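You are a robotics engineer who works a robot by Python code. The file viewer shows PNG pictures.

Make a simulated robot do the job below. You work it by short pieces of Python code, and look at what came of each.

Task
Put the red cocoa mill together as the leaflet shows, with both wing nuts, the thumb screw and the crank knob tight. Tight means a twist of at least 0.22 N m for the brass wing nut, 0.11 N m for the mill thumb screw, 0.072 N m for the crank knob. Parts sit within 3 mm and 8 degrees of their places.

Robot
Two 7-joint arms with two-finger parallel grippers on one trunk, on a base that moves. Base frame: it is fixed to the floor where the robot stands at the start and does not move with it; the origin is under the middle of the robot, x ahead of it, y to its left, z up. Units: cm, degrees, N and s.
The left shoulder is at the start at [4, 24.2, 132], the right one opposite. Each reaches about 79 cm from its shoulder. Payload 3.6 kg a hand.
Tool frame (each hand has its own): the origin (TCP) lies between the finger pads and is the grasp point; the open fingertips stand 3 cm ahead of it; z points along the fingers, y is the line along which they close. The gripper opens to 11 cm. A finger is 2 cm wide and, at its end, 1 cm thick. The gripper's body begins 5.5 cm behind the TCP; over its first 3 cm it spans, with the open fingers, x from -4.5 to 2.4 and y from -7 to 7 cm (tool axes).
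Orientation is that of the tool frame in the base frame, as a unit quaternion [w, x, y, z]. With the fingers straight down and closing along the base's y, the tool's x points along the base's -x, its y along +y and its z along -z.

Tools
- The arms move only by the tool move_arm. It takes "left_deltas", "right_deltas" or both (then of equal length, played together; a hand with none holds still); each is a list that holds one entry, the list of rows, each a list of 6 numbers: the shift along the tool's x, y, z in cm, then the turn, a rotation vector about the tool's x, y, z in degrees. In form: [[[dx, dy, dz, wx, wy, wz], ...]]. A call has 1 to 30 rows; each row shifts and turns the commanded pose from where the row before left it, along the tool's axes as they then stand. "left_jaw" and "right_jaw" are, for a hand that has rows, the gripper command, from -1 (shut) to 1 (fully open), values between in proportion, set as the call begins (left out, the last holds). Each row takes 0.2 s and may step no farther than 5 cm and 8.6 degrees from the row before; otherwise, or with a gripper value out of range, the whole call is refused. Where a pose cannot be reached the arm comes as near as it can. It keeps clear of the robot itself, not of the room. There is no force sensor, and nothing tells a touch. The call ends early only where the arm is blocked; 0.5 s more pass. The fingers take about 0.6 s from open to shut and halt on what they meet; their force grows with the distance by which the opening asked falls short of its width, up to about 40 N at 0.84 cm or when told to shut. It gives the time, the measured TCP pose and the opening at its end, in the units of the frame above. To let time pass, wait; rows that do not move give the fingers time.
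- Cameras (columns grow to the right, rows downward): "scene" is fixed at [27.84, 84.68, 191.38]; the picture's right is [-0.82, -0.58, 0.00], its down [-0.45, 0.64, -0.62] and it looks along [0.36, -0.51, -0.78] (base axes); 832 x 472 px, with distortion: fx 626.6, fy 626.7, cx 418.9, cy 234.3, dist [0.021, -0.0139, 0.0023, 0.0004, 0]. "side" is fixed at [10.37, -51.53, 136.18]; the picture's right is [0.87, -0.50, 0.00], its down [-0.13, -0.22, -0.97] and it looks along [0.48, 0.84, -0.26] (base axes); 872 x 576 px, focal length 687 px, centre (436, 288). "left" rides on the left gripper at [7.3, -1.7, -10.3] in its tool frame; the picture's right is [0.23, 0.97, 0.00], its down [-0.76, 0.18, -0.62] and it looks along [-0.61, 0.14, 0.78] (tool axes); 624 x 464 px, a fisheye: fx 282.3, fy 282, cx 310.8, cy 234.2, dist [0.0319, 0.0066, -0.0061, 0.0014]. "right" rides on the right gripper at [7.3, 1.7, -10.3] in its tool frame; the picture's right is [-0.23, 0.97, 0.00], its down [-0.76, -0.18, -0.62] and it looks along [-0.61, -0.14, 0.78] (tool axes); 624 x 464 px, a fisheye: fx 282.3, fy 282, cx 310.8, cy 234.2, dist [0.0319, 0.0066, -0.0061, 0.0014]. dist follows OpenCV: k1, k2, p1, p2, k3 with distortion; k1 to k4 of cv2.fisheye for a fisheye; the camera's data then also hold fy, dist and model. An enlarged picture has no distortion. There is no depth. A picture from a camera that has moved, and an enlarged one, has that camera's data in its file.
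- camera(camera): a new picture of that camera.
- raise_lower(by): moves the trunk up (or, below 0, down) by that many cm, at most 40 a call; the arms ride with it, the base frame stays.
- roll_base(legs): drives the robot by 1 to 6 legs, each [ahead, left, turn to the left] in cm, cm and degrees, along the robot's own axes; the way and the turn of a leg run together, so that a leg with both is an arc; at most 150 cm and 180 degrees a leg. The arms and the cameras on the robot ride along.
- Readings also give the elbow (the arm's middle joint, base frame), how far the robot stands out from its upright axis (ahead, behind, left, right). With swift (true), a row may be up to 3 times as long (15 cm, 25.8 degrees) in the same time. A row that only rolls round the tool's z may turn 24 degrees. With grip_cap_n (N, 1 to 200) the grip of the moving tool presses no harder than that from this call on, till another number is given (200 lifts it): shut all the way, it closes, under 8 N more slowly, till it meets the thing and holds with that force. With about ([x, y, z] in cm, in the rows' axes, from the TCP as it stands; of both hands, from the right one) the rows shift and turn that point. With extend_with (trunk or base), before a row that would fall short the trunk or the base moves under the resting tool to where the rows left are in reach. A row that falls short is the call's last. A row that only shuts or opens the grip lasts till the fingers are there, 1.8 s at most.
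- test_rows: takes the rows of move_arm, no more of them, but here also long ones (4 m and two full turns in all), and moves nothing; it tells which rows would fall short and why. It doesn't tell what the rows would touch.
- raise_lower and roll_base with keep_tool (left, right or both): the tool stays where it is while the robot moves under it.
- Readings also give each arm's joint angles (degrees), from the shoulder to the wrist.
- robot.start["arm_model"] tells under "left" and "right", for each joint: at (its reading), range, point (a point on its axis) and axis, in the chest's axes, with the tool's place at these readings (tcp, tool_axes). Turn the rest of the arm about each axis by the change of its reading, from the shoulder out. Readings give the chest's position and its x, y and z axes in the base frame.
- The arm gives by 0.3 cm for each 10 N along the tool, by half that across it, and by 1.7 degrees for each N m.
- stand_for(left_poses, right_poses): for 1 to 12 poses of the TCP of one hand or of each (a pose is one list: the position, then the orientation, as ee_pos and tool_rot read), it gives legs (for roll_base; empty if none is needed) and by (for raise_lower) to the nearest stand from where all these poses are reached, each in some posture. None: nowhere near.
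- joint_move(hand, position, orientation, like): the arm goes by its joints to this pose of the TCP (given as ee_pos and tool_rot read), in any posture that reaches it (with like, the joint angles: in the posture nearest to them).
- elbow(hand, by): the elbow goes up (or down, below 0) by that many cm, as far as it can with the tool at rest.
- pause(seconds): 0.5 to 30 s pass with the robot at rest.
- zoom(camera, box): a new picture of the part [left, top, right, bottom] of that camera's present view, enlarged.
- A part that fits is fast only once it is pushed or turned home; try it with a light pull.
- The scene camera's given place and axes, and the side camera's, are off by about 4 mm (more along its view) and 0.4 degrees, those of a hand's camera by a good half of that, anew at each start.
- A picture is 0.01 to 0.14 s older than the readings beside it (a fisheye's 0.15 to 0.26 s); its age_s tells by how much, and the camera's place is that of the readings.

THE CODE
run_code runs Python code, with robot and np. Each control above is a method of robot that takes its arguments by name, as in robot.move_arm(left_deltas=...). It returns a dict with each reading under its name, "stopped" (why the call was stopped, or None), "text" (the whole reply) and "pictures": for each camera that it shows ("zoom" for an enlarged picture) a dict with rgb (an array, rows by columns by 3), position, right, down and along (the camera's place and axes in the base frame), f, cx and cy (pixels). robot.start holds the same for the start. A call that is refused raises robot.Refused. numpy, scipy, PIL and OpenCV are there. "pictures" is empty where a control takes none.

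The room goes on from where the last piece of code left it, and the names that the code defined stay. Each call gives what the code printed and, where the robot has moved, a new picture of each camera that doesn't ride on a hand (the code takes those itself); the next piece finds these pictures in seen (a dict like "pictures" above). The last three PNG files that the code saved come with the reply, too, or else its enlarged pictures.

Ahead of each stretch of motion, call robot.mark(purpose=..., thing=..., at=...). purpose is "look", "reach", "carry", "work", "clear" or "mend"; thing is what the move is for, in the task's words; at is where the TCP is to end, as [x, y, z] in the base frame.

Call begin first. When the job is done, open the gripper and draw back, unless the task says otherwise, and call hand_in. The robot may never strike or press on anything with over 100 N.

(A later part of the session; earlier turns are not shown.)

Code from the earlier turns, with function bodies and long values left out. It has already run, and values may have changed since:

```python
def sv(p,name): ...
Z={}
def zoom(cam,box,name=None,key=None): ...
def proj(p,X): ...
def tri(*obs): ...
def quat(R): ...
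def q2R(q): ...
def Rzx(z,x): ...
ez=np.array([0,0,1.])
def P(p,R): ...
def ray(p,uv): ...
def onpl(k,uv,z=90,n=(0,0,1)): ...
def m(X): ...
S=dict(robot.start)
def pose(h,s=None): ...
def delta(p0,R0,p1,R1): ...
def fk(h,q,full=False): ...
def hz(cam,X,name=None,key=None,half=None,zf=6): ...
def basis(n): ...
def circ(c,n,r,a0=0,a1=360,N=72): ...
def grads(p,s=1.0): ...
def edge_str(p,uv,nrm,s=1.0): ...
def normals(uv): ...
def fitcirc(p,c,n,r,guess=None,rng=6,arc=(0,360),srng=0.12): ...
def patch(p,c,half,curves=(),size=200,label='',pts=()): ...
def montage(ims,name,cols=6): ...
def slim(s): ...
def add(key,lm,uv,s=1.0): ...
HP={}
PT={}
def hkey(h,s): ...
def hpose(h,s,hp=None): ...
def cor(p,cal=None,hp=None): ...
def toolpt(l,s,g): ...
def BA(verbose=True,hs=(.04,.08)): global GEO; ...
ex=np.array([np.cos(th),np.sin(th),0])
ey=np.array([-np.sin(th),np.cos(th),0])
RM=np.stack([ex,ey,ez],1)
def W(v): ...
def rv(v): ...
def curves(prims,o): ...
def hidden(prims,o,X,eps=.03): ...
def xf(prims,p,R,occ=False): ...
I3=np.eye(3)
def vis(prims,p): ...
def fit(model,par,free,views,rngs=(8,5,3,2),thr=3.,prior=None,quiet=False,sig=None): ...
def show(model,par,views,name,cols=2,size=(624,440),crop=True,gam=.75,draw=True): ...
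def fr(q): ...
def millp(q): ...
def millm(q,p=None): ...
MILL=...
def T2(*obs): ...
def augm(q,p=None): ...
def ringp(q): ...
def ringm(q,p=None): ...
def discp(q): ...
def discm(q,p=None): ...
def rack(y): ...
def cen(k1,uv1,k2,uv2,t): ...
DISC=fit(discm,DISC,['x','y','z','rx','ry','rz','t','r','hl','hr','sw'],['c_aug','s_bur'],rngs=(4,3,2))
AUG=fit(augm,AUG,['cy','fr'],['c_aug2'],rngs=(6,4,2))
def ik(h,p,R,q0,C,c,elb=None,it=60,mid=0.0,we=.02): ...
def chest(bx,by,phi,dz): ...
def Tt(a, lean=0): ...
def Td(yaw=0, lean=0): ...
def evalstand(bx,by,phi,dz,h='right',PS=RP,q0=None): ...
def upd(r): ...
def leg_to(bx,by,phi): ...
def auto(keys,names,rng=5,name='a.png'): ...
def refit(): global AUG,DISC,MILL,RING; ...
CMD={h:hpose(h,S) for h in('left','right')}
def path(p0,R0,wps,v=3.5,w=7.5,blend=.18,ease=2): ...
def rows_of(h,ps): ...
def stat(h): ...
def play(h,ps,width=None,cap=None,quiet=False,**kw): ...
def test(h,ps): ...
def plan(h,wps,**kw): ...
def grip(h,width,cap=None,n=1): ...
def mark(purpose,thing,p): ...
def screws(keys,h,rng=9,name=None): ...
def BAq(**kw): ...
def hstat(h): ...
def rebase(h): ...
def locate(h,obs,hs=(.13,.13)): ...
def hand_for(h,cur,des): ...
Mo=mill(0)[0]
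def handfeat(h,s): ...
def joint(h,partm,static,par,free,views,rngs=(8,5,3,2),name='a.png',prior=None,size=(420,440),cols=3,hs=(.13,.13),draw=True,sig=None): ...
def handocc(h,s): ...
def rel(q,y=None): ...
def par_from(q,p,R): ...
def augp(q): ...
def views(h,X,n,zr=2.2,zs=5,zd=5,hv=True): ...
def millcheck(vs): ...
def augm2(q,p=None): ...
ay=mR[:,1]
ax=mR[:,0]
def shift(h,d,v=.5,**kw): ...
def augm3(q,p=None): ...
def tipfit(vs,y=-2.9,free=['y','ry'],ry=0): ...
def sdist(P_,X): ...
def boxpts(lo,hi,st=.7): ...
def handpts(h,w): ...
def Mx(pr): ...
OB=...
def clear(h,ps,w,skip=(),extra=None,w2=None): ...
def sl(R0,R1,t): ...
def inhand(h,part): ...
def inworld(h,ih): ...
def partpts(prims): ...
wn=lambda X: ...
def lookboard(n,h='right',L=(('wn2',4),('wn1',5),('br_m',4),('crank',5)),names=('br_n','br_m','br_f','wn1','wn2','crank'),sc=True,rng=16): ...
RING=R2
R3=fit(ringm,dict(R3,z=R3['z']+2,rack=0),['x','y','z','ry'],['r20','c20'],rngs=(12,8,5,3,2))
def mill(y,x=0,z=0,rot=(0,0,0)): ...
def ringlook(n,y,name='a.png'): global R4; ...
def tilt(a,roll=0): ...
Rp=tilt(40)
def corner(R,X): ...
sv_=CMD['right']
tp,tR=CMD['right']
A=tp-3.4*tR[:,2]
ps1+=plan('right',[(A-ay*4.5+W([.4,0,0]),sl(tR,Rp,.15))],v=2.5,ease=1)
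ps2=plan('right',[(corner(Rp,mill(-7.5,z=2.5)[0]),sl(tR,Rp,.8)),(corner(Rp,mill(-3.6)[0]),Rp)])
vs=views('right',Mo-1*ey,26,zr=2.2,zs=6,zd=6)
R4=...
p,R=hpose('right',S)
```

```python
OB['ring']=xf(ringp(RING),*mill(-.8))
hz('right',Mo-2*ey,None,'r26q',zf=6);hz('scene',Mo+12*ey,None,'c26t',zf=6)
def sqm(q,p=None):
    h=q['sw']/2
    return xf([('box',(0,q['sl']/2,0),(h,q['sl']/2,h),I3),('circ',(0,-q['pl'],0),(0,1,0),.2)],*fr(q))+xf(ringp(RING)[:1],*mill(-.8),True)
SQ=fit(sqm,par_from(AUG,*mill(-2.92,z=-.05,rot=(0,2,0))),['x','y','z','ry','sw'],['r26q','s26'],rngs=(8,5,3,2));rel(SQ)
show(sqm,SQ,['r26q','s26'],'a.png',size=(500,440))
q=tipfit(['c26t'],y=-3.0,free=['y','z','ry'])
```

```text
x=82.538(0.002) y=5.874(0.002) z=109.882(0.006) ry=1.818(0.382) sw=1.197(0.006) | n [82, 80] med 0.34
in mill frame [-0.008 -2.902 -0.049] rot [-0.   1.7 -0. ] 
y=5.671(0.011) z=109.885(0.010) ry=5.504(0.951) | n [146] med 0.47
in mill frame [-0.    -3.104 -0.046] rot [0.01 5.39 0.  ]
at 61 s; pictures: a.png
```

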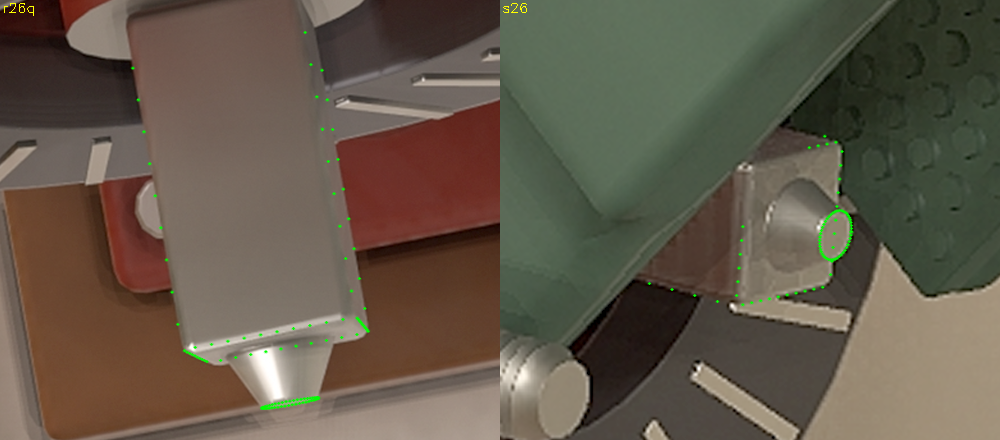

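```python
Rd=rv([0,0,.1])@Tt(32);Dc=fr(DISC)[0]
pg=corner(Rd,Dc+W([0,-.12,-.25]));pre=pg-3.2*Rd[:,2]
tp,tR=CMD['right']
ps=plan('right',[(tp-ay*6.5+ez*.5,tR),(W([70,-4.5,109]),Rd),(pre-3*Rd[:,2]+W([1,0,.5]),Rd),(pre,Rd)])
clear('right',ps,5.2,w2=4.4)
sv_=CMD['right'];CMD['right']=ps[-1];clear('right',plan('right',[(pg,Rd)]),4.4);CMD['right']=sv_
if test('right',ps+[(pg,Rd)]):
    mark('reach','disc burr',pg);play('right',ps,width=4.4)
    hz('right',Dc,None,'r27',zf=2.6);hz('scene',Dc+ez*3,None,'c27',zf=5);hz('scene',CMD['right'][0]-5*Rd[:,2],None,'c27h',zf=6);hz('side',Mo-2*ey,'b.png','s27',zf=6)
    hz('right',PT['br_n'],None,'r27_brn',zf=4);hz('right',PT['br_f'],None,'r27_brf',zf=4);hz('right',PT['wn2'],None,'r27_wn',zf=4)
    cand=auto(['r27_brn','r27_brf','r27_wn'],['br_n','br_m','br_f','wn1','wn2','crank'],rng=16,name='c.png');cs=screws(['c27h'],'right')
    locate('right',cand+cs)
    D2=fit(discm,DISC,['x','y','z','rx','ry','rz'],['r27','c27'],rngs=(6,4,2));show(discm,D2,['r27','c27'],'a.png')
```

```text
clearance {'mill': (1.11, 0), 'auger': (1.24, 0), 'disc': (1.81, 11), 'ring': (0.42, 0)} of 12
clearance {'board': (2.96, 0), 'disc': (0.12, 0), 'racks': (1.76, 0)} of 1
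13 rows: every row is in reach
right t 63.6 tcp [ 59.84  -2.13 100.68] read-cmd [-0.18  0.21  0.19] rot(tool) [-0.06  0.26  0.34] w 4.42 q [116.9, 51.8, -94.8, 130.6, -97.3, 66.9, -17.8] el [ 57. -41. 117.] cz 111.87
res [ 0.6  0.3 -0.6 -0.2  0.1  0.2  0.1  0.1  0.  -0.2  0.1 -0.3  1.   0.3 -0.4  0.1  0.5  0.3] sd [0.02 0.03 0.04 0.12 0.11 0.08]
right true [ 59.98  -2.12 100.63] true-cmd [-0.04  0.23  0.14] rot(M) [ 0.28  0.2  -0.29]
x=60.007(0.005) y=1.936(0.005) z=96.002(0.013) rx=0.374(0.105) ry=-2.263(2.624) rz=0.030(0.127) | n [181, 57] med 0.32
at 64 s; pictures: scene, side, b.png, c.png, a.png
```

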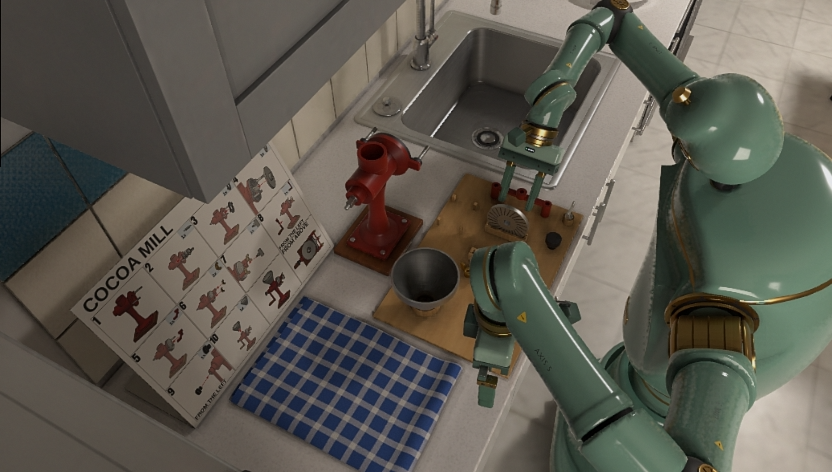

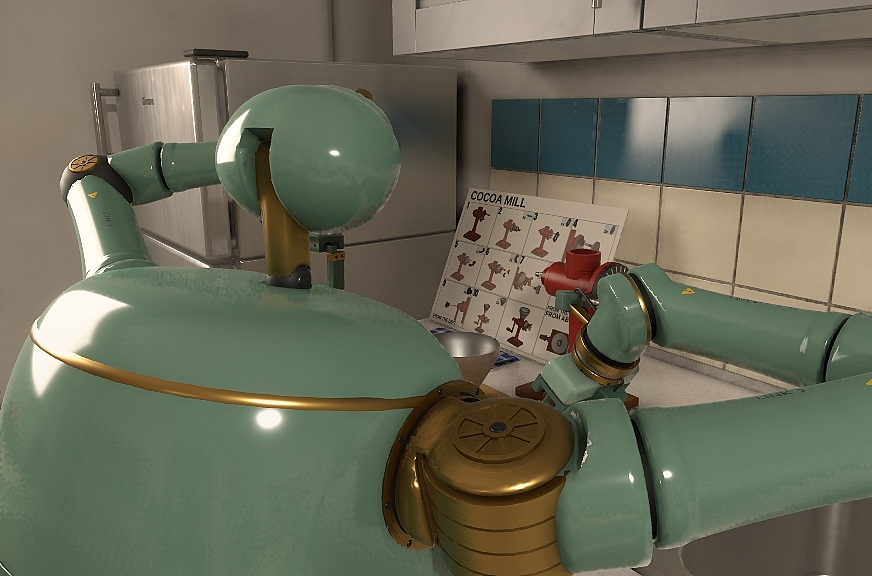

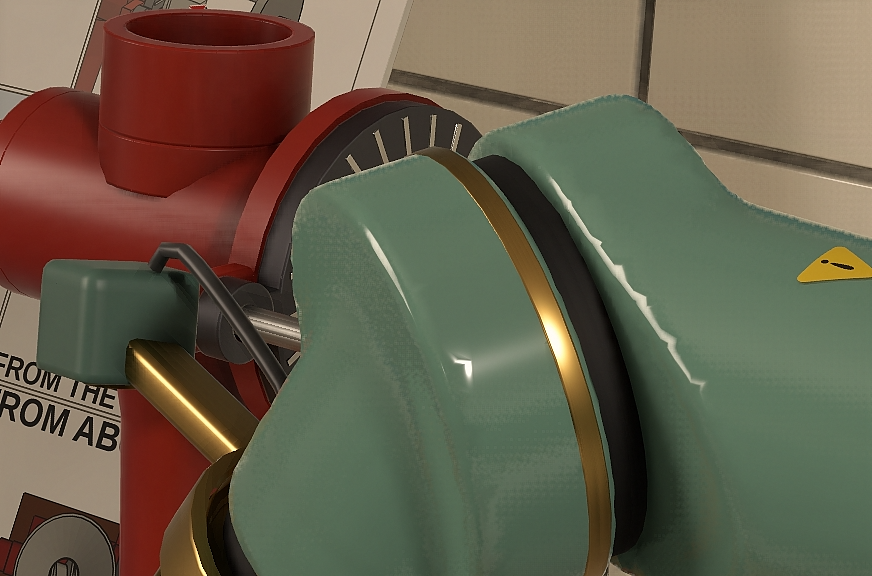

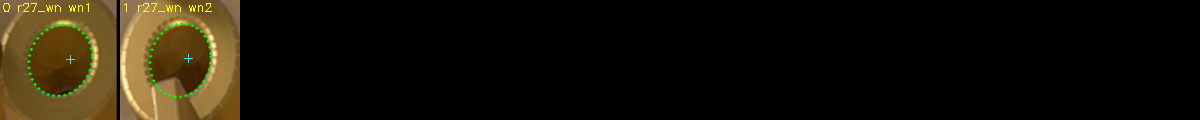

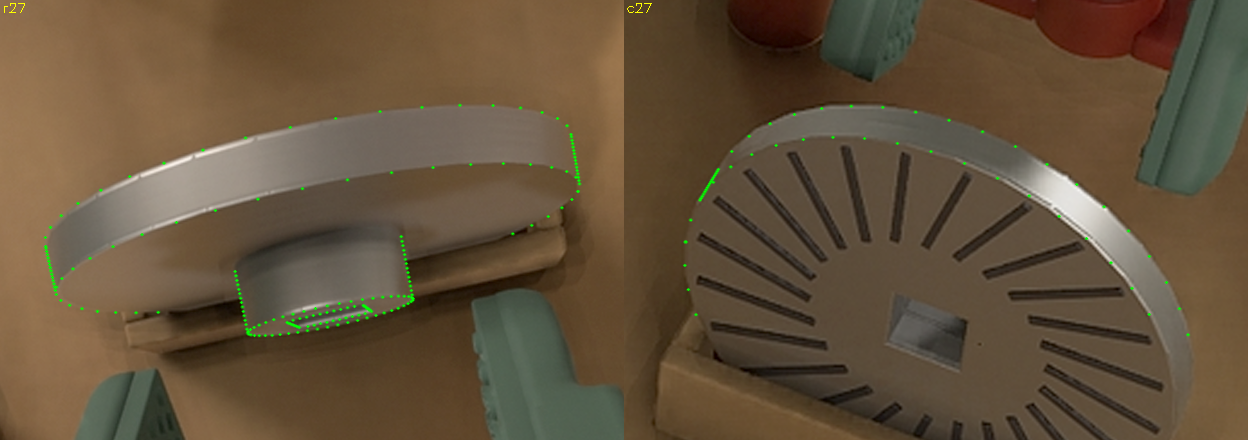

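```python
rebase('right');DISC.update(y=1.925,x=60.01);Dc=fr(DISC)[0]
pg=corner(Rd,Dc+W([0,-.13,-.25]))
play('right',plan('right',[(pg,Rd)],v=.9),width=3.8)
def disclook(n,par,free,static=[],name='a.png',side=False):
    X=fr(par)[0];hz('right',X,None,f'r{n}',zf=2.6);hz('scene',X+ez*1,None,f'c{n}',zf=6);hz('scene',CMD['right'][0]-5*CMD['right'][1][:,2],None,f'c{n}h',zf=6)
    hz('right',PT['wn1'],None,f'r{n}_wn',zf=4)
    return joint('right',discm,static,par,free,[f'r{n}',f'c{n}',f'c{n}h',f'r{n}_wn'],name=name,cols=4,size=(320,340))
WN=[('circ',PT['wn1'],(0,0,1),.42),('circ',PT['wn2'],(0,0,1),.42)]
def handocc(h,s):
    p,R=hpose(h,s);w=s[h+'_gripper_width']/2
    pr=[('box',(0,sg*(w+.58),1.5),(1.08,.62,1.58),I3) for sg in(1,-1)]+[('box',(0,sg*(w+.8),-2.6),(1.28,.85,2.9),I3) for sg in(1,-1)]+[('box',(0,0,-9.5),(2.25,6.4,4.1),I3),('cyl',(0,0,-13),(0,0,-21),3.8)]
    return xf(pr,p,R,True)
disclook(28,DISC,[],WN)
print('disc in hand',inhand('right',fr(DISC)))
p,R=hpose('right',S);print('corner',m(p+3*R[:,2]+R[:,0]-Dc))
```

```text
right t 65.1 tcp [60.11 -0.75 97.68] read-cmd [ 0.09 -0.1  -0.1 ] rot(tool) [ 0.21 -0.32 -0.16] w 3.84 q [113.4, 48.3, -96.9, 129.9, -102.5, 64.0, -14.4] el [ 59. -40. 115.] cz 111.87
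hx=-0.137(0.005) hy=0.099(0.004) hz=0.055(0.010) hrx=0.166(0.037) hry=0.024(0.057) hrz=-0.019(0.042) | n [179, 170, 148, 48] med 0.48
right true [59.98 -0.63 97.74] true-cmd [-0.03  0.01 -0.04] rot(M) [-0.15  0.09  0.23]
disc in hand (array([1.263, 0.043, 2.809]), array([[-0.011,  0.851,  0.526],
       [ 1.   ,  0.004,  0.013],
       [ 0.009,  0.526, -0.851]]))
corner [-0.042 -0.123 -0.301]
at 65 s; pictures: scene, side, a.png
```

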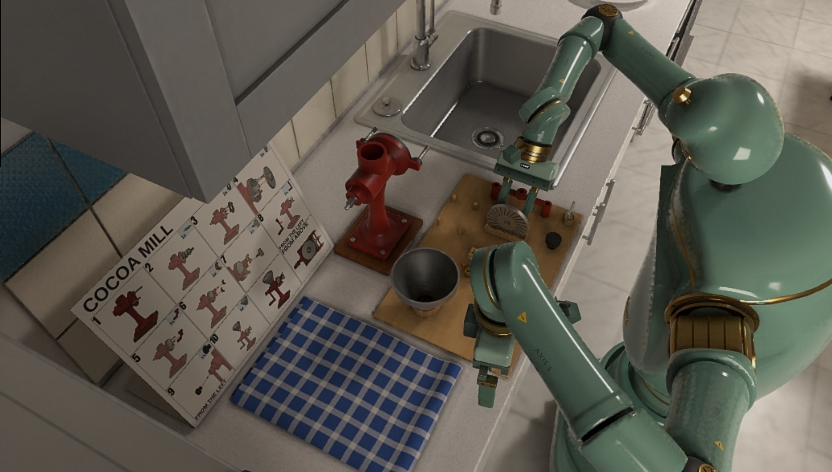

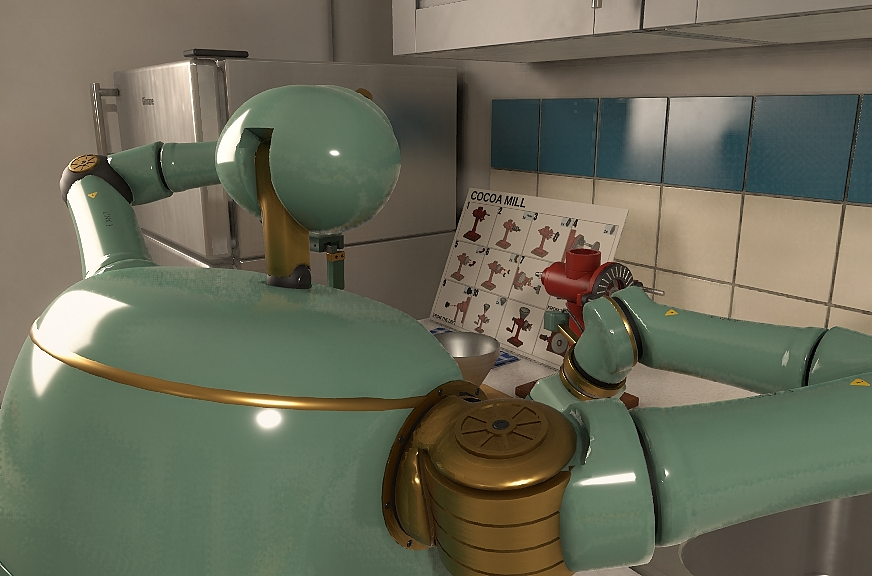

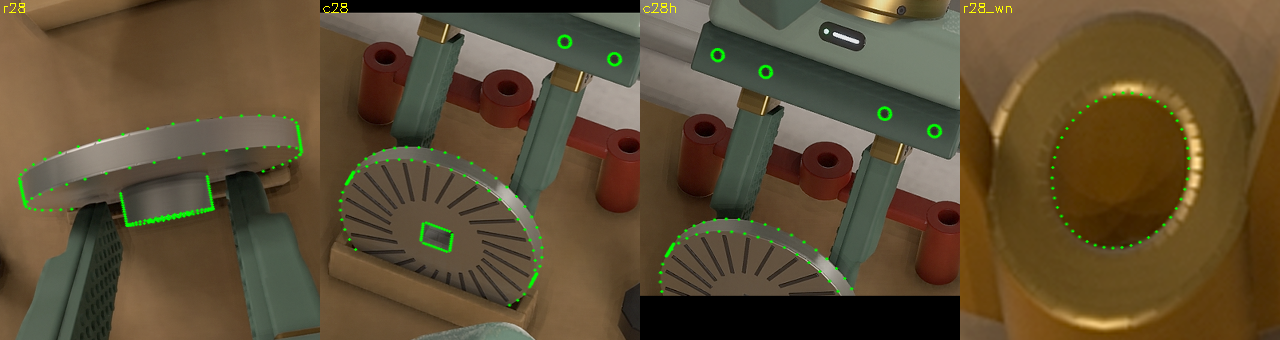

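```python
play('right',[(CMD['right'][0]+ex*.03,CMD['right'][1])]*3,width=0)
mark('carry','disc burr',corner(Rd,mill(-1.7)[0]))
shift('right',ez*2.3,v=.25)
D3=disclook(29,dict(DISC,z=DISC['z']+2.2,rack=0),['x','y','z','rx','ry','rz'],WN)
print('disc in hand',inhand('right',fr(D3)))
```

```text
right t 66.1 tcp [60.07 -0.77 97.71] read-cmd [ 0.03 -0.13 -0.07] rot(tool) [ 0.23 -0.34 -0.24] w 2.75 q [113.5, 48.3, -96.9, 129.9, -102.5, 64.1, -14.4] el [ 59. -40. 115.] cz 111.87
right t 68.6 tcp [ 59.99  -0.75 100.13] read-cmd [-0.06 -0.11  0.05] rot(tool) [ 0.11 -0.42 -0.1 ] w 2.75 q [115.9, 48.4, -94.7, 129.2, -99.2, 66.9, -16.1] el [ 58. -40. 117.] cz 111.87
x=60.036(0.008) y=1.806(0.018) z=98.276(0.025) rx=-0.018(0.125) ry=0.555(1.540) rz=0.001(0.119) hx=0.053(0.013) hy=0.060(0.019) hz=-0.155(0.032) hrx=-0.062(0.127) hry=0.102(0.093) hrz=0.143(0.088) | n [161, 186, 149, 48] med 0.27
right true [60.05 -0.7  99.97] true-cmd [ 0.   -0.06 -0.11] rot(M) [-0.47  0.15  0.29]
disc in hand (array([1.246, 0.01 , 2.757]), array([[-0.009,  0.852,  0.523],
       [ 1.   ,  0.007,  0.007],
       [ 0.002,  0.523, -0.852]]))
at 69 s; pictures: scene, side, a.png
```

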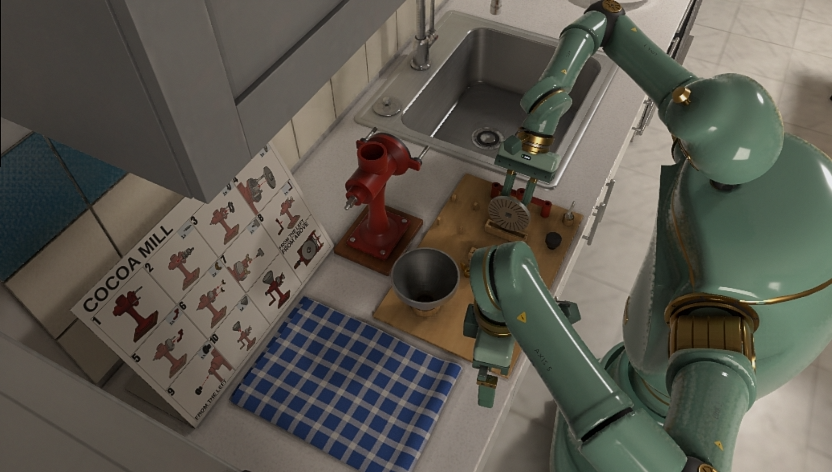

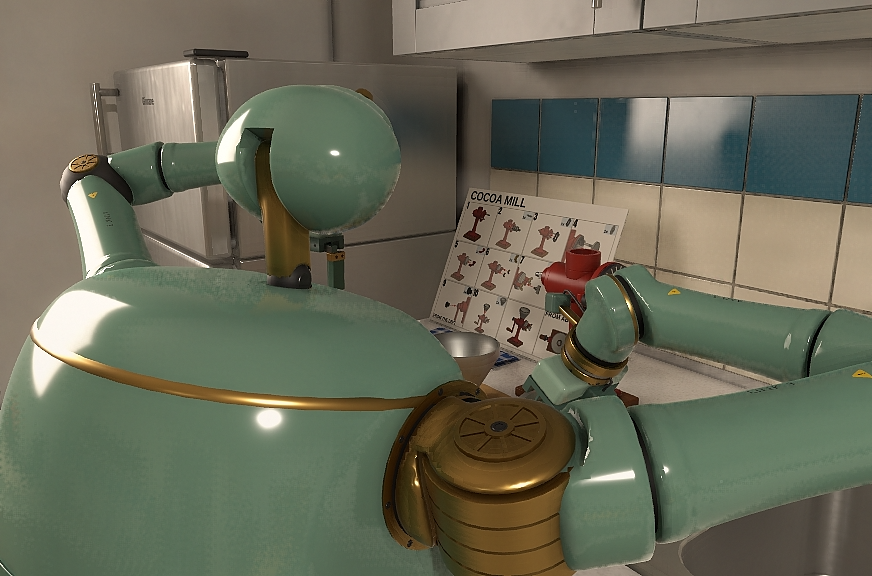

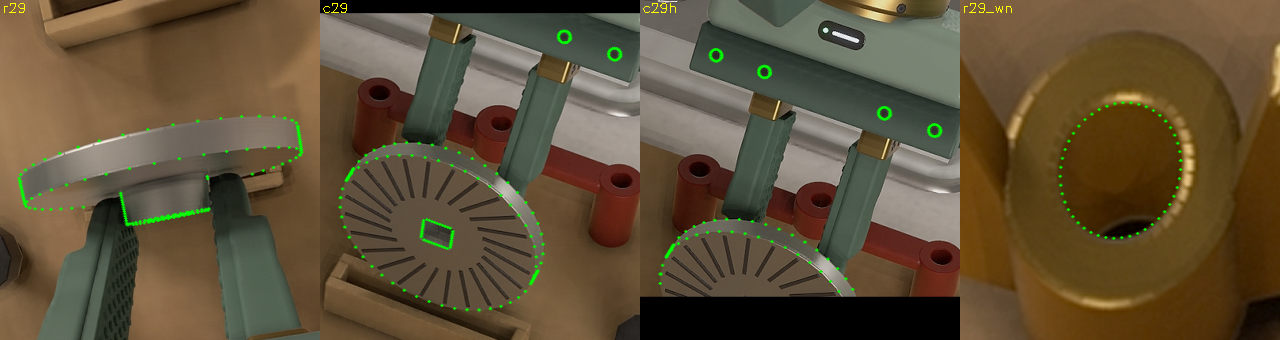

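```python
del OB['disc']
IH=inhand('right',fr(D3));DPTS=partpts(discp(DISC))@IH[1].T+IH[0]
tp,tR=hand_for('right',fr(dict(D3,ry=.3)),mill(-7.8,z=-.05,rot=(0,2,0)));p0,R0=CMD['right']
ps=plan('right',[(p0+ez*4,R0),(tp-ay*1-ax*7-ez*2,tR),(tp,tR)],v=2.5)
clear('right',ps,2.8,extra=DPTS)
if test('right',ps+[(tp+ay*6.2,tR)]):
    play('right',ps)
    vs=views('right',Mo-5*ey,30,zr=2.2,zs=6,zd=6);hz('right',Mo-2.5*ey,None,'r30q',zf=6)
    RINGON=par_from(RING,*mill(-.79,z=-.055))
    def STATIC(): return millm(MILL)+xf(ringp(RINGON),*fr(RINGON))
    D4=joint('right',discm,STATIC(),par_from(D3,*mill(-7.8,z=-.05,rot=(0,2,0))),['x','y','z','rx','ry','rz'],vs,cols=4,size=(320,340));rel(D4);print(inhand('right',fr(D4))[0])
    def sqm2(q,p=None): return sqm(q)+xf(discp(D4),*fr(D4),True)
    SQ=fit(sqm2,SQ,['x','y','z','ry'],['r30q','s30'],rngs=(5,3,2));rel(SQ);show(sqm2,SQ,['r30q','s30'],'b.png',size=(500,440))
```

```text
clearance {'board': (2.76, 0), 'mill': (1.98, 12), 'auger': (3.58, 13), 'racks': (1.16, 0)} of 14
15 rows: every row is in reach
right t 71.8 tcp [ 82.48  -1.36 111.69] read-cmd [-0.15  0.11  0.01] rot(tool) [-0.16 -0.35 -0.37] w 2.75 q [121.2, 27.7, -93.7, 60.2, -84.2, 97.1, -73.7] el [ 61. -29. 121.] cz 112.09
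x=82.456(0.004) y=1.118(0.004) z=109.936(0.004) rx=0.092(0.084) ry=1.673(1.154) rz=0.282(0.086) hx=0.030(0.005) hy=-0.017(0.004) hz=-0.098(0.011) hrx=0.024(0.067) hry=0.584(0.049) hrz=0.389(0.030) | n [659, 479, 519, 174] med 0.50
right true [ 82.51  -1.38 111.59] true-cmd [-0.12  0.09 -0.09] rot(M) [-0.24  0.24  0.63]
in mill frame [-0.103 -7.657  0.005] rot [0.09 1.56 0.12] 
[1.255 0.043 2.725]
x=82.546(0.002) y=5.883(0.003) z=109.866(0.006) ry=1.982(0.396) | n [94, 107] med 0.36
in mill frame [ 0.    -2.893 -0.065] rot [-0.    1.86 -0.  ]
at 72 s; pictures: scene, side, a.png, b.png
```

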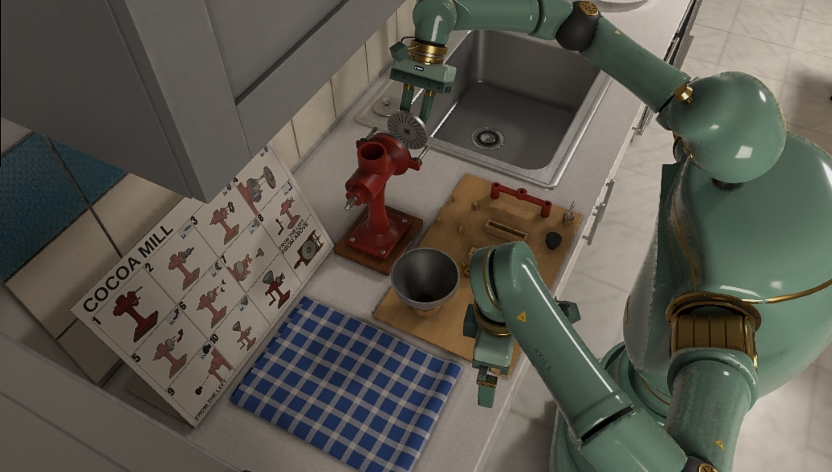

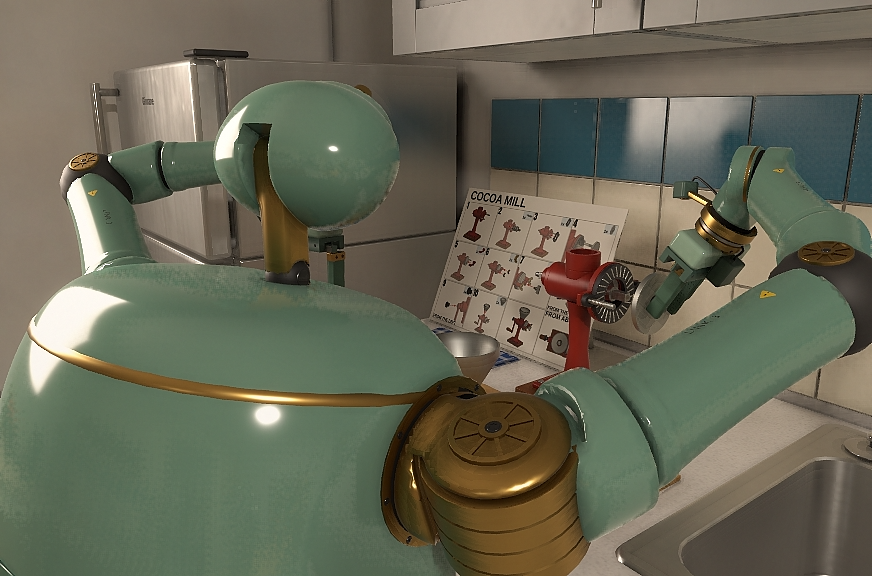

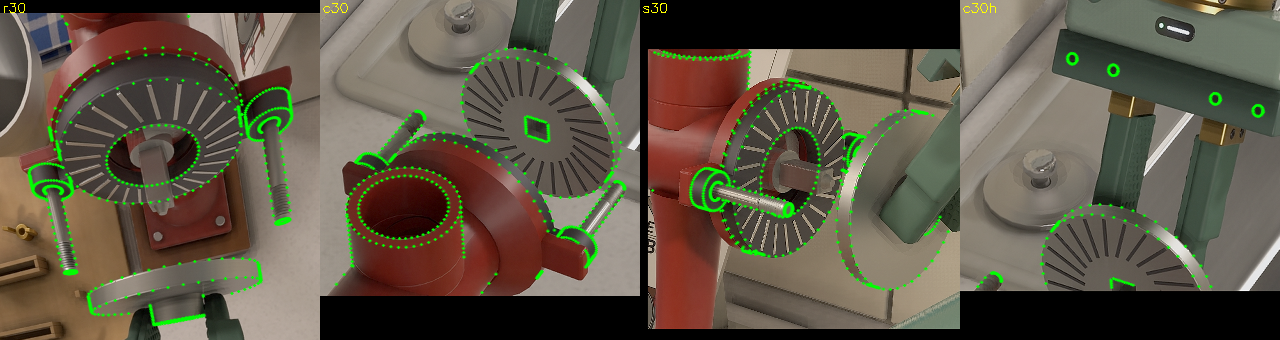

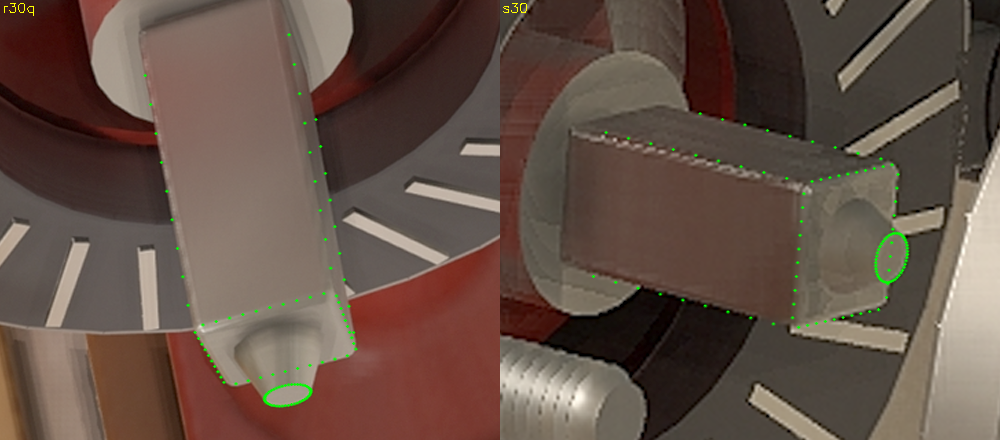

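```python
def dtarget(y): return mill(y,z=-.058,rot=(0,1.9,0))
tp,tR=hand_for('right',fr(dict(D4,ry=2.0)),dtarget(-3.9))
play('right',plan('right',[(tp,tR)],v=.9))
def disclook2(n,y,name='a.png'):
    global D4
    vs=views('right',Mo-3*ey,n,zr=2.2,zs=6,zd=6)
    D4=joint('right',discm,STATIC(),par_from(D3,*dtarget(y)),['x','y','z','rx','rz'],vs,cols=4,size=(320,340),name=name);rel(D4);print(inhand('right',fr(D4))[0])
disclook2(31,-3.9)
```

```text
right t 73.5 tcp [ 82.6    2.47 111.65] read-cmd [-0.12  0.19  0.03] rot(tool) [-0.03 -0.33 -0.46] w 2.75 q [120.5, 21.6, -93.3, 55.3, -84.2, 96.2, -72.3] el [ 62. -26. 121.] cz 112.09
x=82.559(0.006) y=4.787(0.007) z=109.865(0.007) rx=-0.799(0.152) rz=-0.088(0.119) hx=0.048(0.005) hy=-0.169(0.003) hz=-0.067(0.011) hrx=-0.743(0.105) hry=0.044(0.063) hrz=0.050(0.028) | n [650, 433, 462, 243] med 0.50
right true [ 82.62   2.3  111.58] true-cmd [-0.1   0.01 -0.04] rot(M) [-1.05 -0.13  0.44]
in mill frame [ 0.01  -3.988 -0.065] rot [-0.8   1.9  -0.25] 
[1.252 0.012 2.751]
at 74 s; pictures: scene, side, a.png
```

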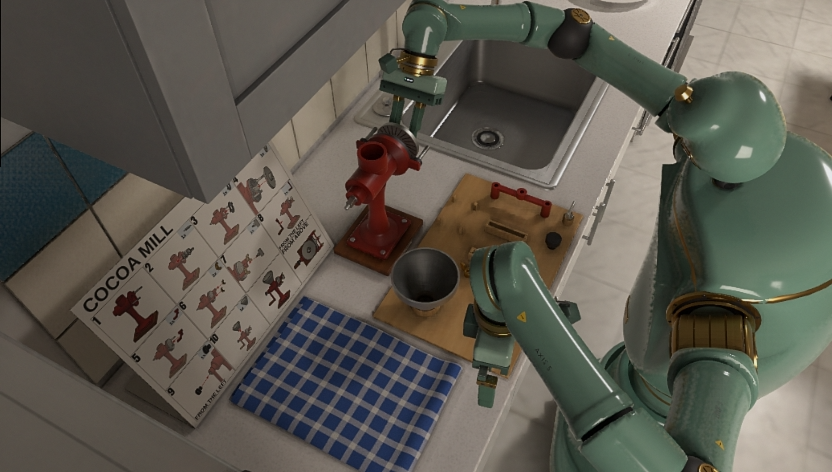

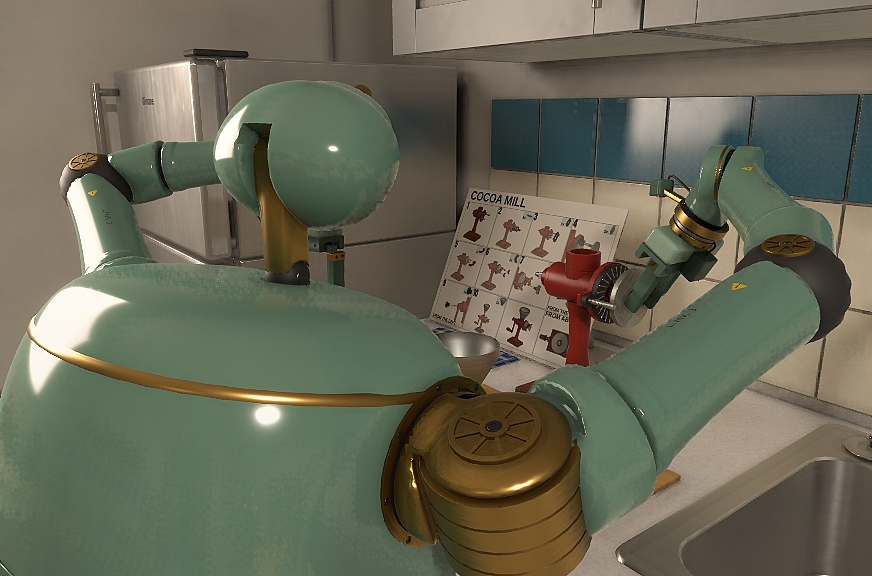

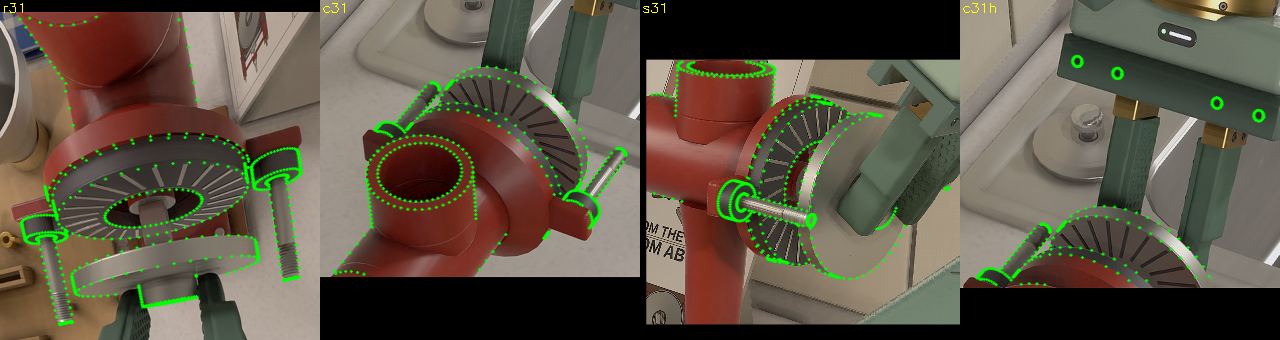

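```python
def both(pm,st): return lambda q,p: pm(q,p)+[P_ for P_ in xf(st,np.zeros(3),I3,True)]
q=fit(both(discm,STATIC()),par_from(D3,*dtarget(-3.9)),['x','y','z','rx','rz'],['c31','s31'],rngs=(5,3,2));rel(q)
HP.pop(hkey('right',S));q=joint('right',discm,STATIC(),q,['x','y','z'],['r31','c31','s31','c31h'],name=None,hs=(.1,.02),rngs=(5,3,2));rel(q)
```

```text
x=82.581(0.007) y=4.863(0.007) z=109.851(0.006) rx=0.092(0.130) rz=0.175(0.141) | n [72, 83] med 0.27
in mill frame [ 0.033 -3.913 -0.08 ] rot [0.09 1.9  0.02] 
x=82.576(0.005) y=4.872(0.005) z=109.858(0.006) hx=0.054(0.004) hy=-0.088(0.004) hz=-0.080(0.009) hrx=0.248(0.096) hry=0.197(0.059) hrz=0.007(0.024) | n [405, 433, 475, 243] med 0.50
right true [ 82.64   2.38 111.57] true-cmd [-0.08  0.09 -0.05] rot(M) [-0.04 -0.1   0.39]
in mill frame [ 0.027 -3.904 -0.073] rot [0.09 1.9  0.02]
at 74 s; pictures: none, as the robot has not moved
```

```python
mark('work','disc burr',CMD['right'][0]+ay*2.4)
tp,tR=CMD['right'];tp=tp-ax*.025+ez*.02
play('right',[(tp+ay*a,tR) for a in(.1,.25,.4,.55,.7,.8)])
def disclook3(n,y):
    hz('scene',Mo-3*ey,None,f'c{n}',zf=6);hz('side',Mo-3*ey,None,f's{n}',zf=6)
    q=fit(both(discm,STATIC()),par_from(D3,*dtarget(y)),['x','y','z','rx','rz'],[f'c{n}',f's{n}'],rngs=(10,6,3,2));rel(q);show(both(discm,STATIC()),q,[f'c{n}',f's{n}'],'a.png',size=(500,400));return q
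q=disclook3(32,-3.2)
```

```text
right t 75.0 tcp [ 82.44   3.08 111.7 ] read-cmd [-0.25 -0.01  0.06] rot(tool) [-0.03 -0.33 -0.46] w 2.75 q [120.5, 20.2, -93.2, 54.1, -84.2, 96.2, -72.1] el [ 62. -25. 121.] cz 112.09
x=82.600(0.007) y=5.670(0.008) z=109.906(0.006) rx=0.031(0.131) rz=0.172(0.134) | n [55, 84] med 0.32
in mill frame [ 0.054 -3.105 -0.024] rot [0.03 1.9  0.01]
at 75 s; pictures: scene, side, a.png
```

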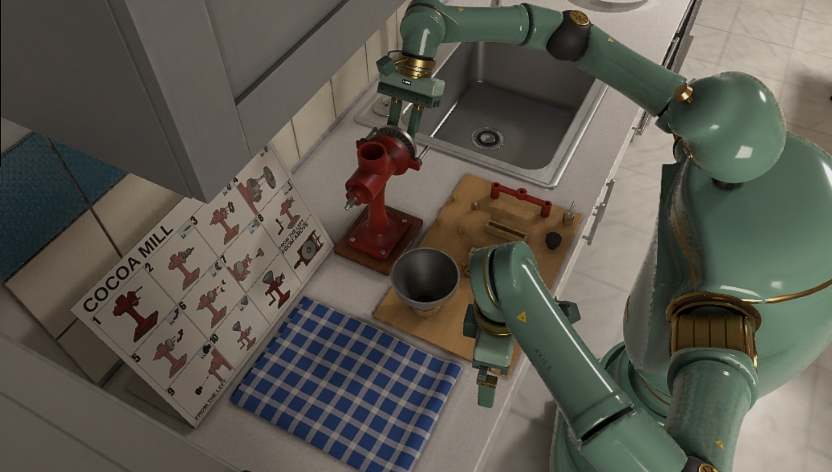

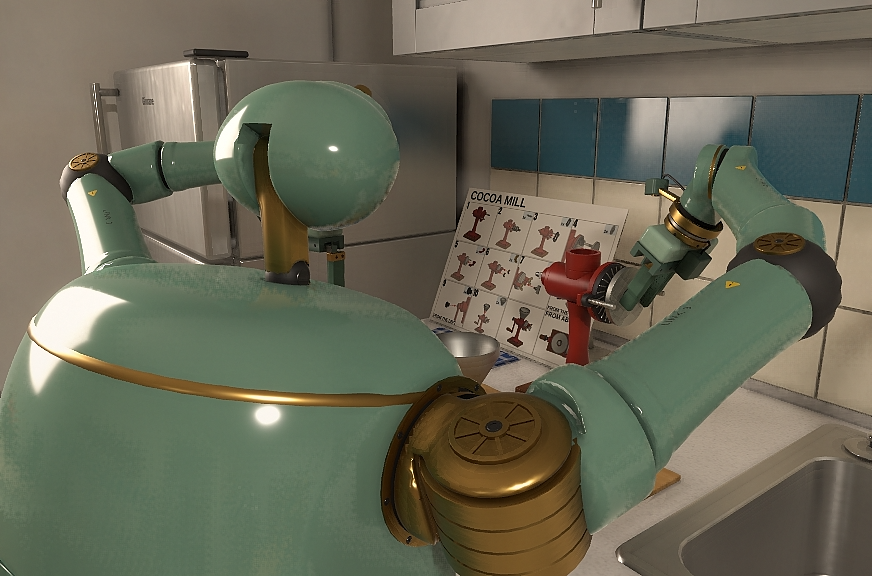

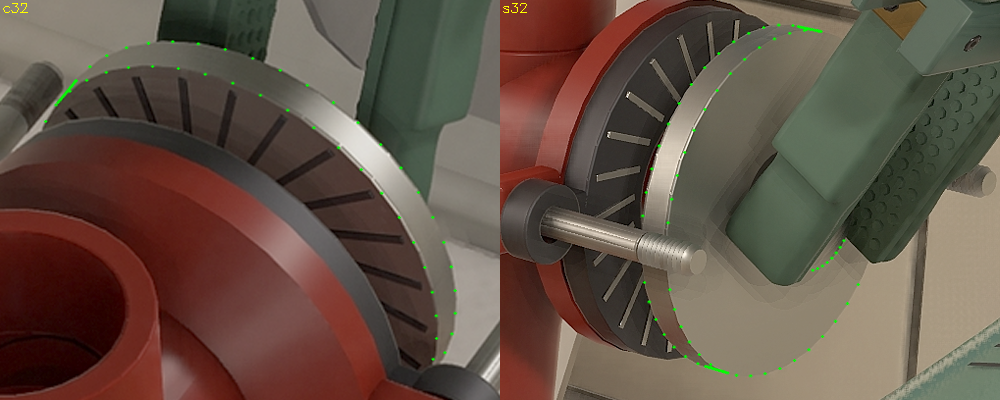

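```python
shift('right',ay*1.8-ax*.04-ez*.02,v=.3)
q=disclook3(33,-1.5)
hz('right',Mo-1.5*ey,'b.png','r33',zf=2.6)
```

```text
right t 76.9 tcp [ 82.51   4.66 111.68] read-cmd [-0.13 -0.22  0.06] rot(tool) [-0.03 -0.33 -0.46] w 2.75 q [120.3, 17.4, -93.1, 51.7, -84.3, 95.9, -71.6] el [ 62. -24. 121.] cz 112.2
x=82.523(0.011) y=7.285(0.009) z=109.874(0.007) rx=0.128(0.178) rz=0.269(0.179) | n [28, 69] med 0.40
in mill frame [-0.019 -1.49  -0.057] rot [0.13 1.9  0.11]
at 77 s; pictures: scene, side, a.png, b.png
```

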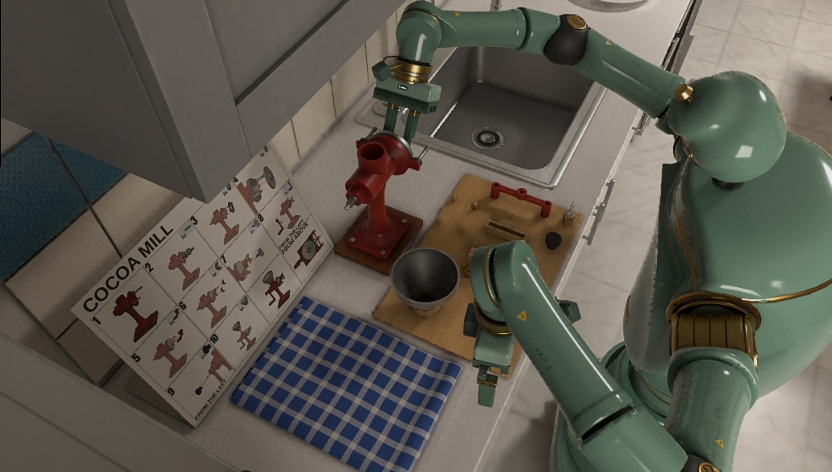

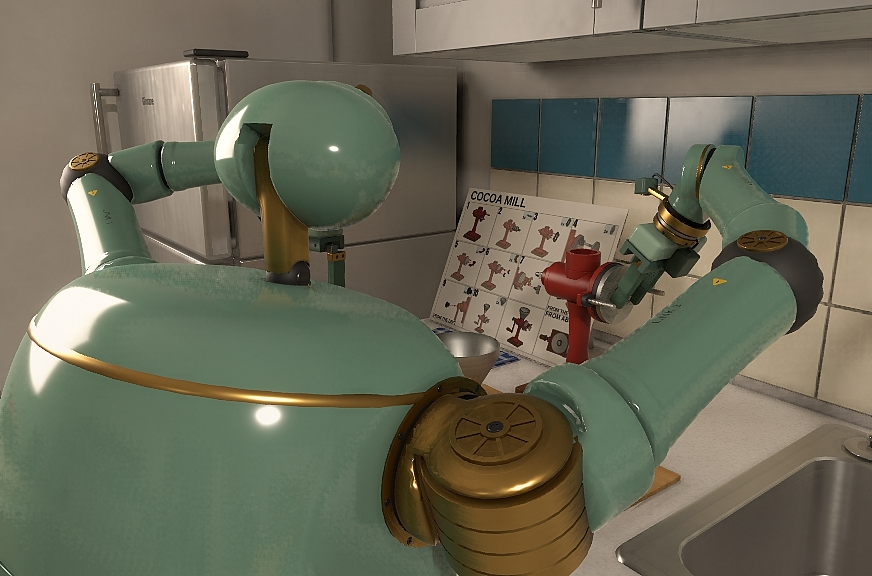

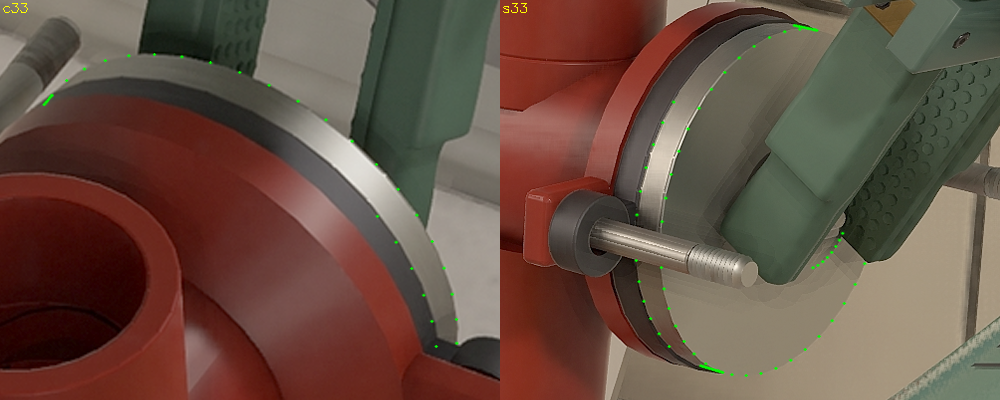

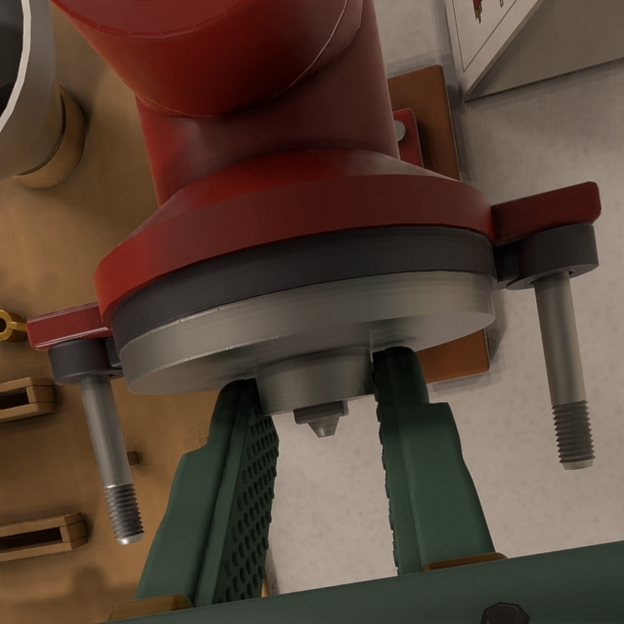

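```python
DISCON=dict(q)
def brp(q):
    L=q['L'];pr=[('cyl',(0,-q['c1'],0),(0,-q['c0'],0),q['cr']),('circ',(0,-q['c1'],0),(0,1,0),.43),('box',(0,-(q['b0']+q['b1'])/2,0),(4.9,(q['b1']-q['b0'])/2,q['bw']),I3)]
    for s in(1,-1): pr+=[('cyl',(s*5.6,-L,0),(s*5.6,0,0),q['lr']),('circ',(s*5.6,-L,0),(0,1,0),.45),('circ',(s*5.6,0,0),(0,1,0),.45)]
    return pr
def brm(q,p=None): return xf(brp(q),*fr(q))
print([m(PT[k]) for k in('br_n','br_m','br_f')])
c=m(PT['br_m']);BR=dict(x=c[0],y=c[1],z=91.72,rx=-90,ry=0,rz=0,L=3.42,lr=.9,c1=4.2,c0=2.8,cr=1.1,b0=2.65,b1=3.4,bw=.55)
BR=fit(brm,BR,['x','y','z','L','lr','c1','c0','cr','b0','b1','bw'],['c_aug','s_bri','r3_brn'],rngs=(8,5,3,2))
BR=fit(brm,BR,['x','y','z','rx','ry','rz'],['c_aug','s_bri','r3_brn'],rngs=(3,2))
show(brm,BR,['c_aug','s_bri','r3_brn'],'a.png',cols=3,size=(420,330))
def zrot(a): return rv([0,0,a])
# upright small parts: local z up, origin on the axis at the bottom face
def nutp(q):
    pr=[('cyl',(0,0,0),(0,0,q['h']),q['r']),('circ',(0,0,q['h']),(0,0,1),.42),('circ',(0,0,0),(0,0,1),.42)]
    return pr
ims=[]
for k,n in [('c_ring','wn1'),('c_crank','wn2'),('s_bur','wn1'),('r17_wn2','wn2'),('r28_wn','wn1'),('l1_wn','wn2'),('r27_wn','wn1'),('r2_wn','wn1')]:
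    p=cor(k);X=PT[n];ims.append(patch(p,proj(p,X),p['f']*2.8/((X-p['position'])@p['along']),[],300,k))
montage(ims,'b.png',4)
```

```text
[array([54.907, -6.502, 95.14 ]), array([60.513, -6.493, 95.932]), array([66.117, -6.484, 95.127])]
x=60.512(0.002) y=-6.496(0.002) z=91.766(0.006) L=3.371(0.007) lr=0.930(0.003) c1=4.171(0.007) c0=2.779(0.012) cr=1.089(0.003) b0=2.740(0.020) b1=3.263(0.017) bw=0.678(0.009) | n [455, 441, 271] med 0.43
x=60.511(0.002) y=-6.491(0.005) z=91.766(0.002) rx=-89.954(0.089) ry=-0.039(0.026) rz=0.148(0.028) | n [454, 439, 268] med 0.31
at 77 s; pictures: a.png, b.png
```

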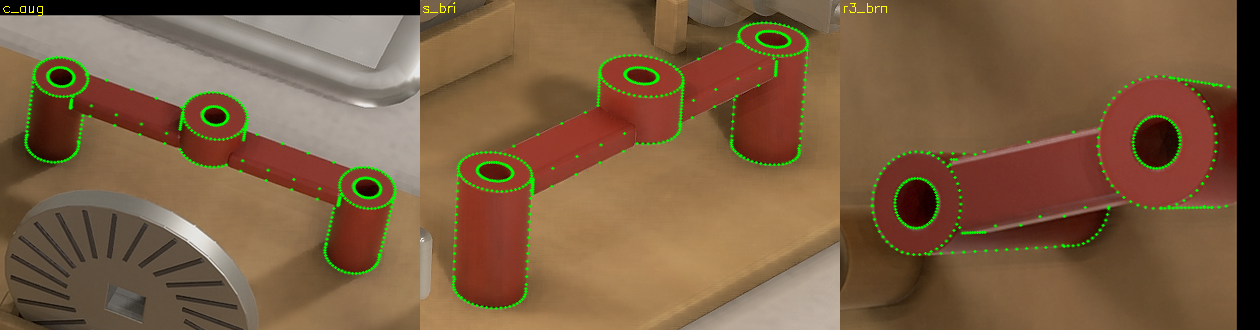

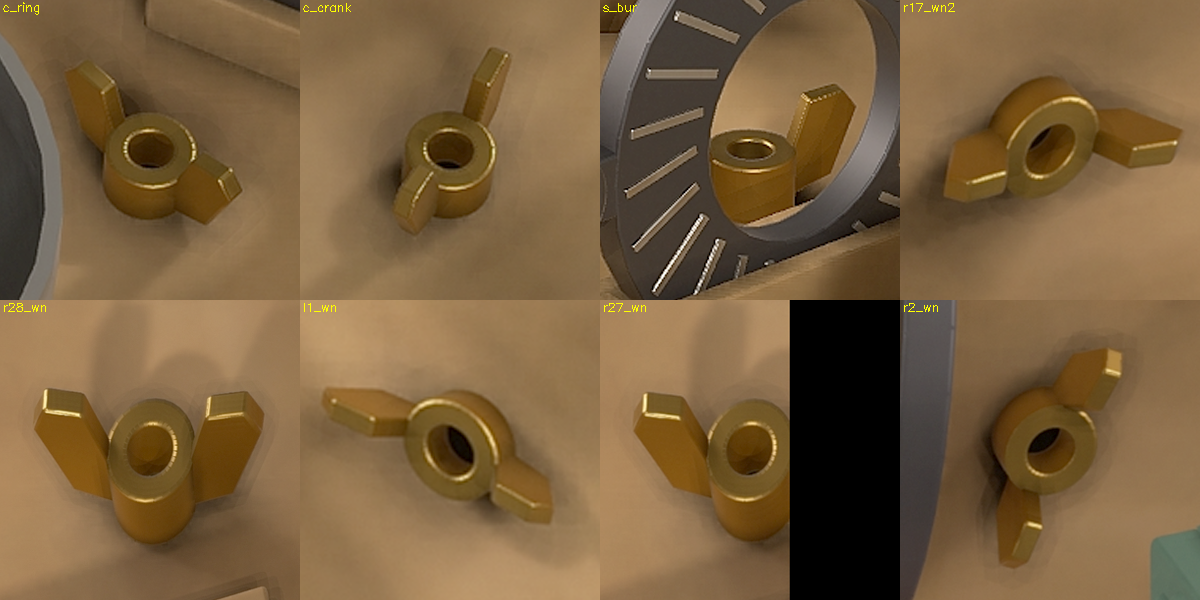

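```python
OB['disc']=xf(discp(DISC),*fr(DISCON))
Rb=rv([0,0,.15])@Td();Bc=fr(BR)[0]
pg=Bc+ez*(2.5+3);pre=pg+ez*3.0
tp,tR=CMD['right']
ps=plan('right',[(tp-ay*5+ez*.5,tR),(W([71,-6,110]),sl(tR,Rb,.5)),(pre+W([1,0,3]),sl(tR,Rb,.92)),(pre,Rb)])
clear('right',ps,4.2)
if test('right',ps+[(pg,Rb)]):
    mark('clear','disc burr',tp-ay*5);grip('right',4.2)
    mark('reach','bridge',pg);play('right',ps)
    hz('right',Bc+3*ez,None,'r34',zf=1.8);hz('right',PT['wn1'],None,'r34_wn',zf=4);hz('side',CMD['right'][0]+5*ez,None,'s34h',zf=6);hz('scene',Bc+6*ez,None,'c34',zf=5)
    WN=[('circ',PT['wn1'],(0,0,1),.42),('circ',PT['wn2'],(0,0,1),.42)]
    joint('right',None,brm(BR)+WN,{},[],['r34','r34_wn','s34h','c34'],cols=4,size=(320,340))
    hz('right',W([50.5,-6.3,95]),'b.png','r34_ts',zf=3.5)
```

```text
clearance {'mill': (1.67, 0), 'auger': (1.44, 0), 'bridge': (1.65, 16), 'ring': (1.2, 0), 'disc': (0.5, 0)} of 17
18 rows: every row is in reach
right t 77.6 tcp [ 82.55   4.75 111.83] read-cmd [-0.1  -0.14  0.21] rot(tool) [-0.17 -0.42 -0.24] w 4.21 q [120.4, 17.2, -93.2, 51.4, -84.4, 96.1, -71.5] el [ 62. -24. 121.] cz 112.2
right t 81.3 tcp [ 60.29  -6.51 100.25] read-cmd [-0.22 -0.02 -0.02] rot(tool) [ 0.13 -0.22 -0.07] w 4.21 q [129.0, 38.5, -104.6, 123.2, -101.0, 97.5, -117.5] el [ 59. -35. 123.] cz 112.06
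hx=0.148(0.012) hy=0.182(0.009) hz=0.242(0.021) hrx=-0.834(0.068) hry=-0.028(0.108) hrz=-0.007(0.035) | n [423, 111, 0, 360] med 0.36
right true [ 60.46  -6.34 100.49] true-cmd [-0.05  0.15  0.23] rot(M) [-0.96 -0.14  0.06]
at 81 s; pictures: scene, side, a.png, b.png
```

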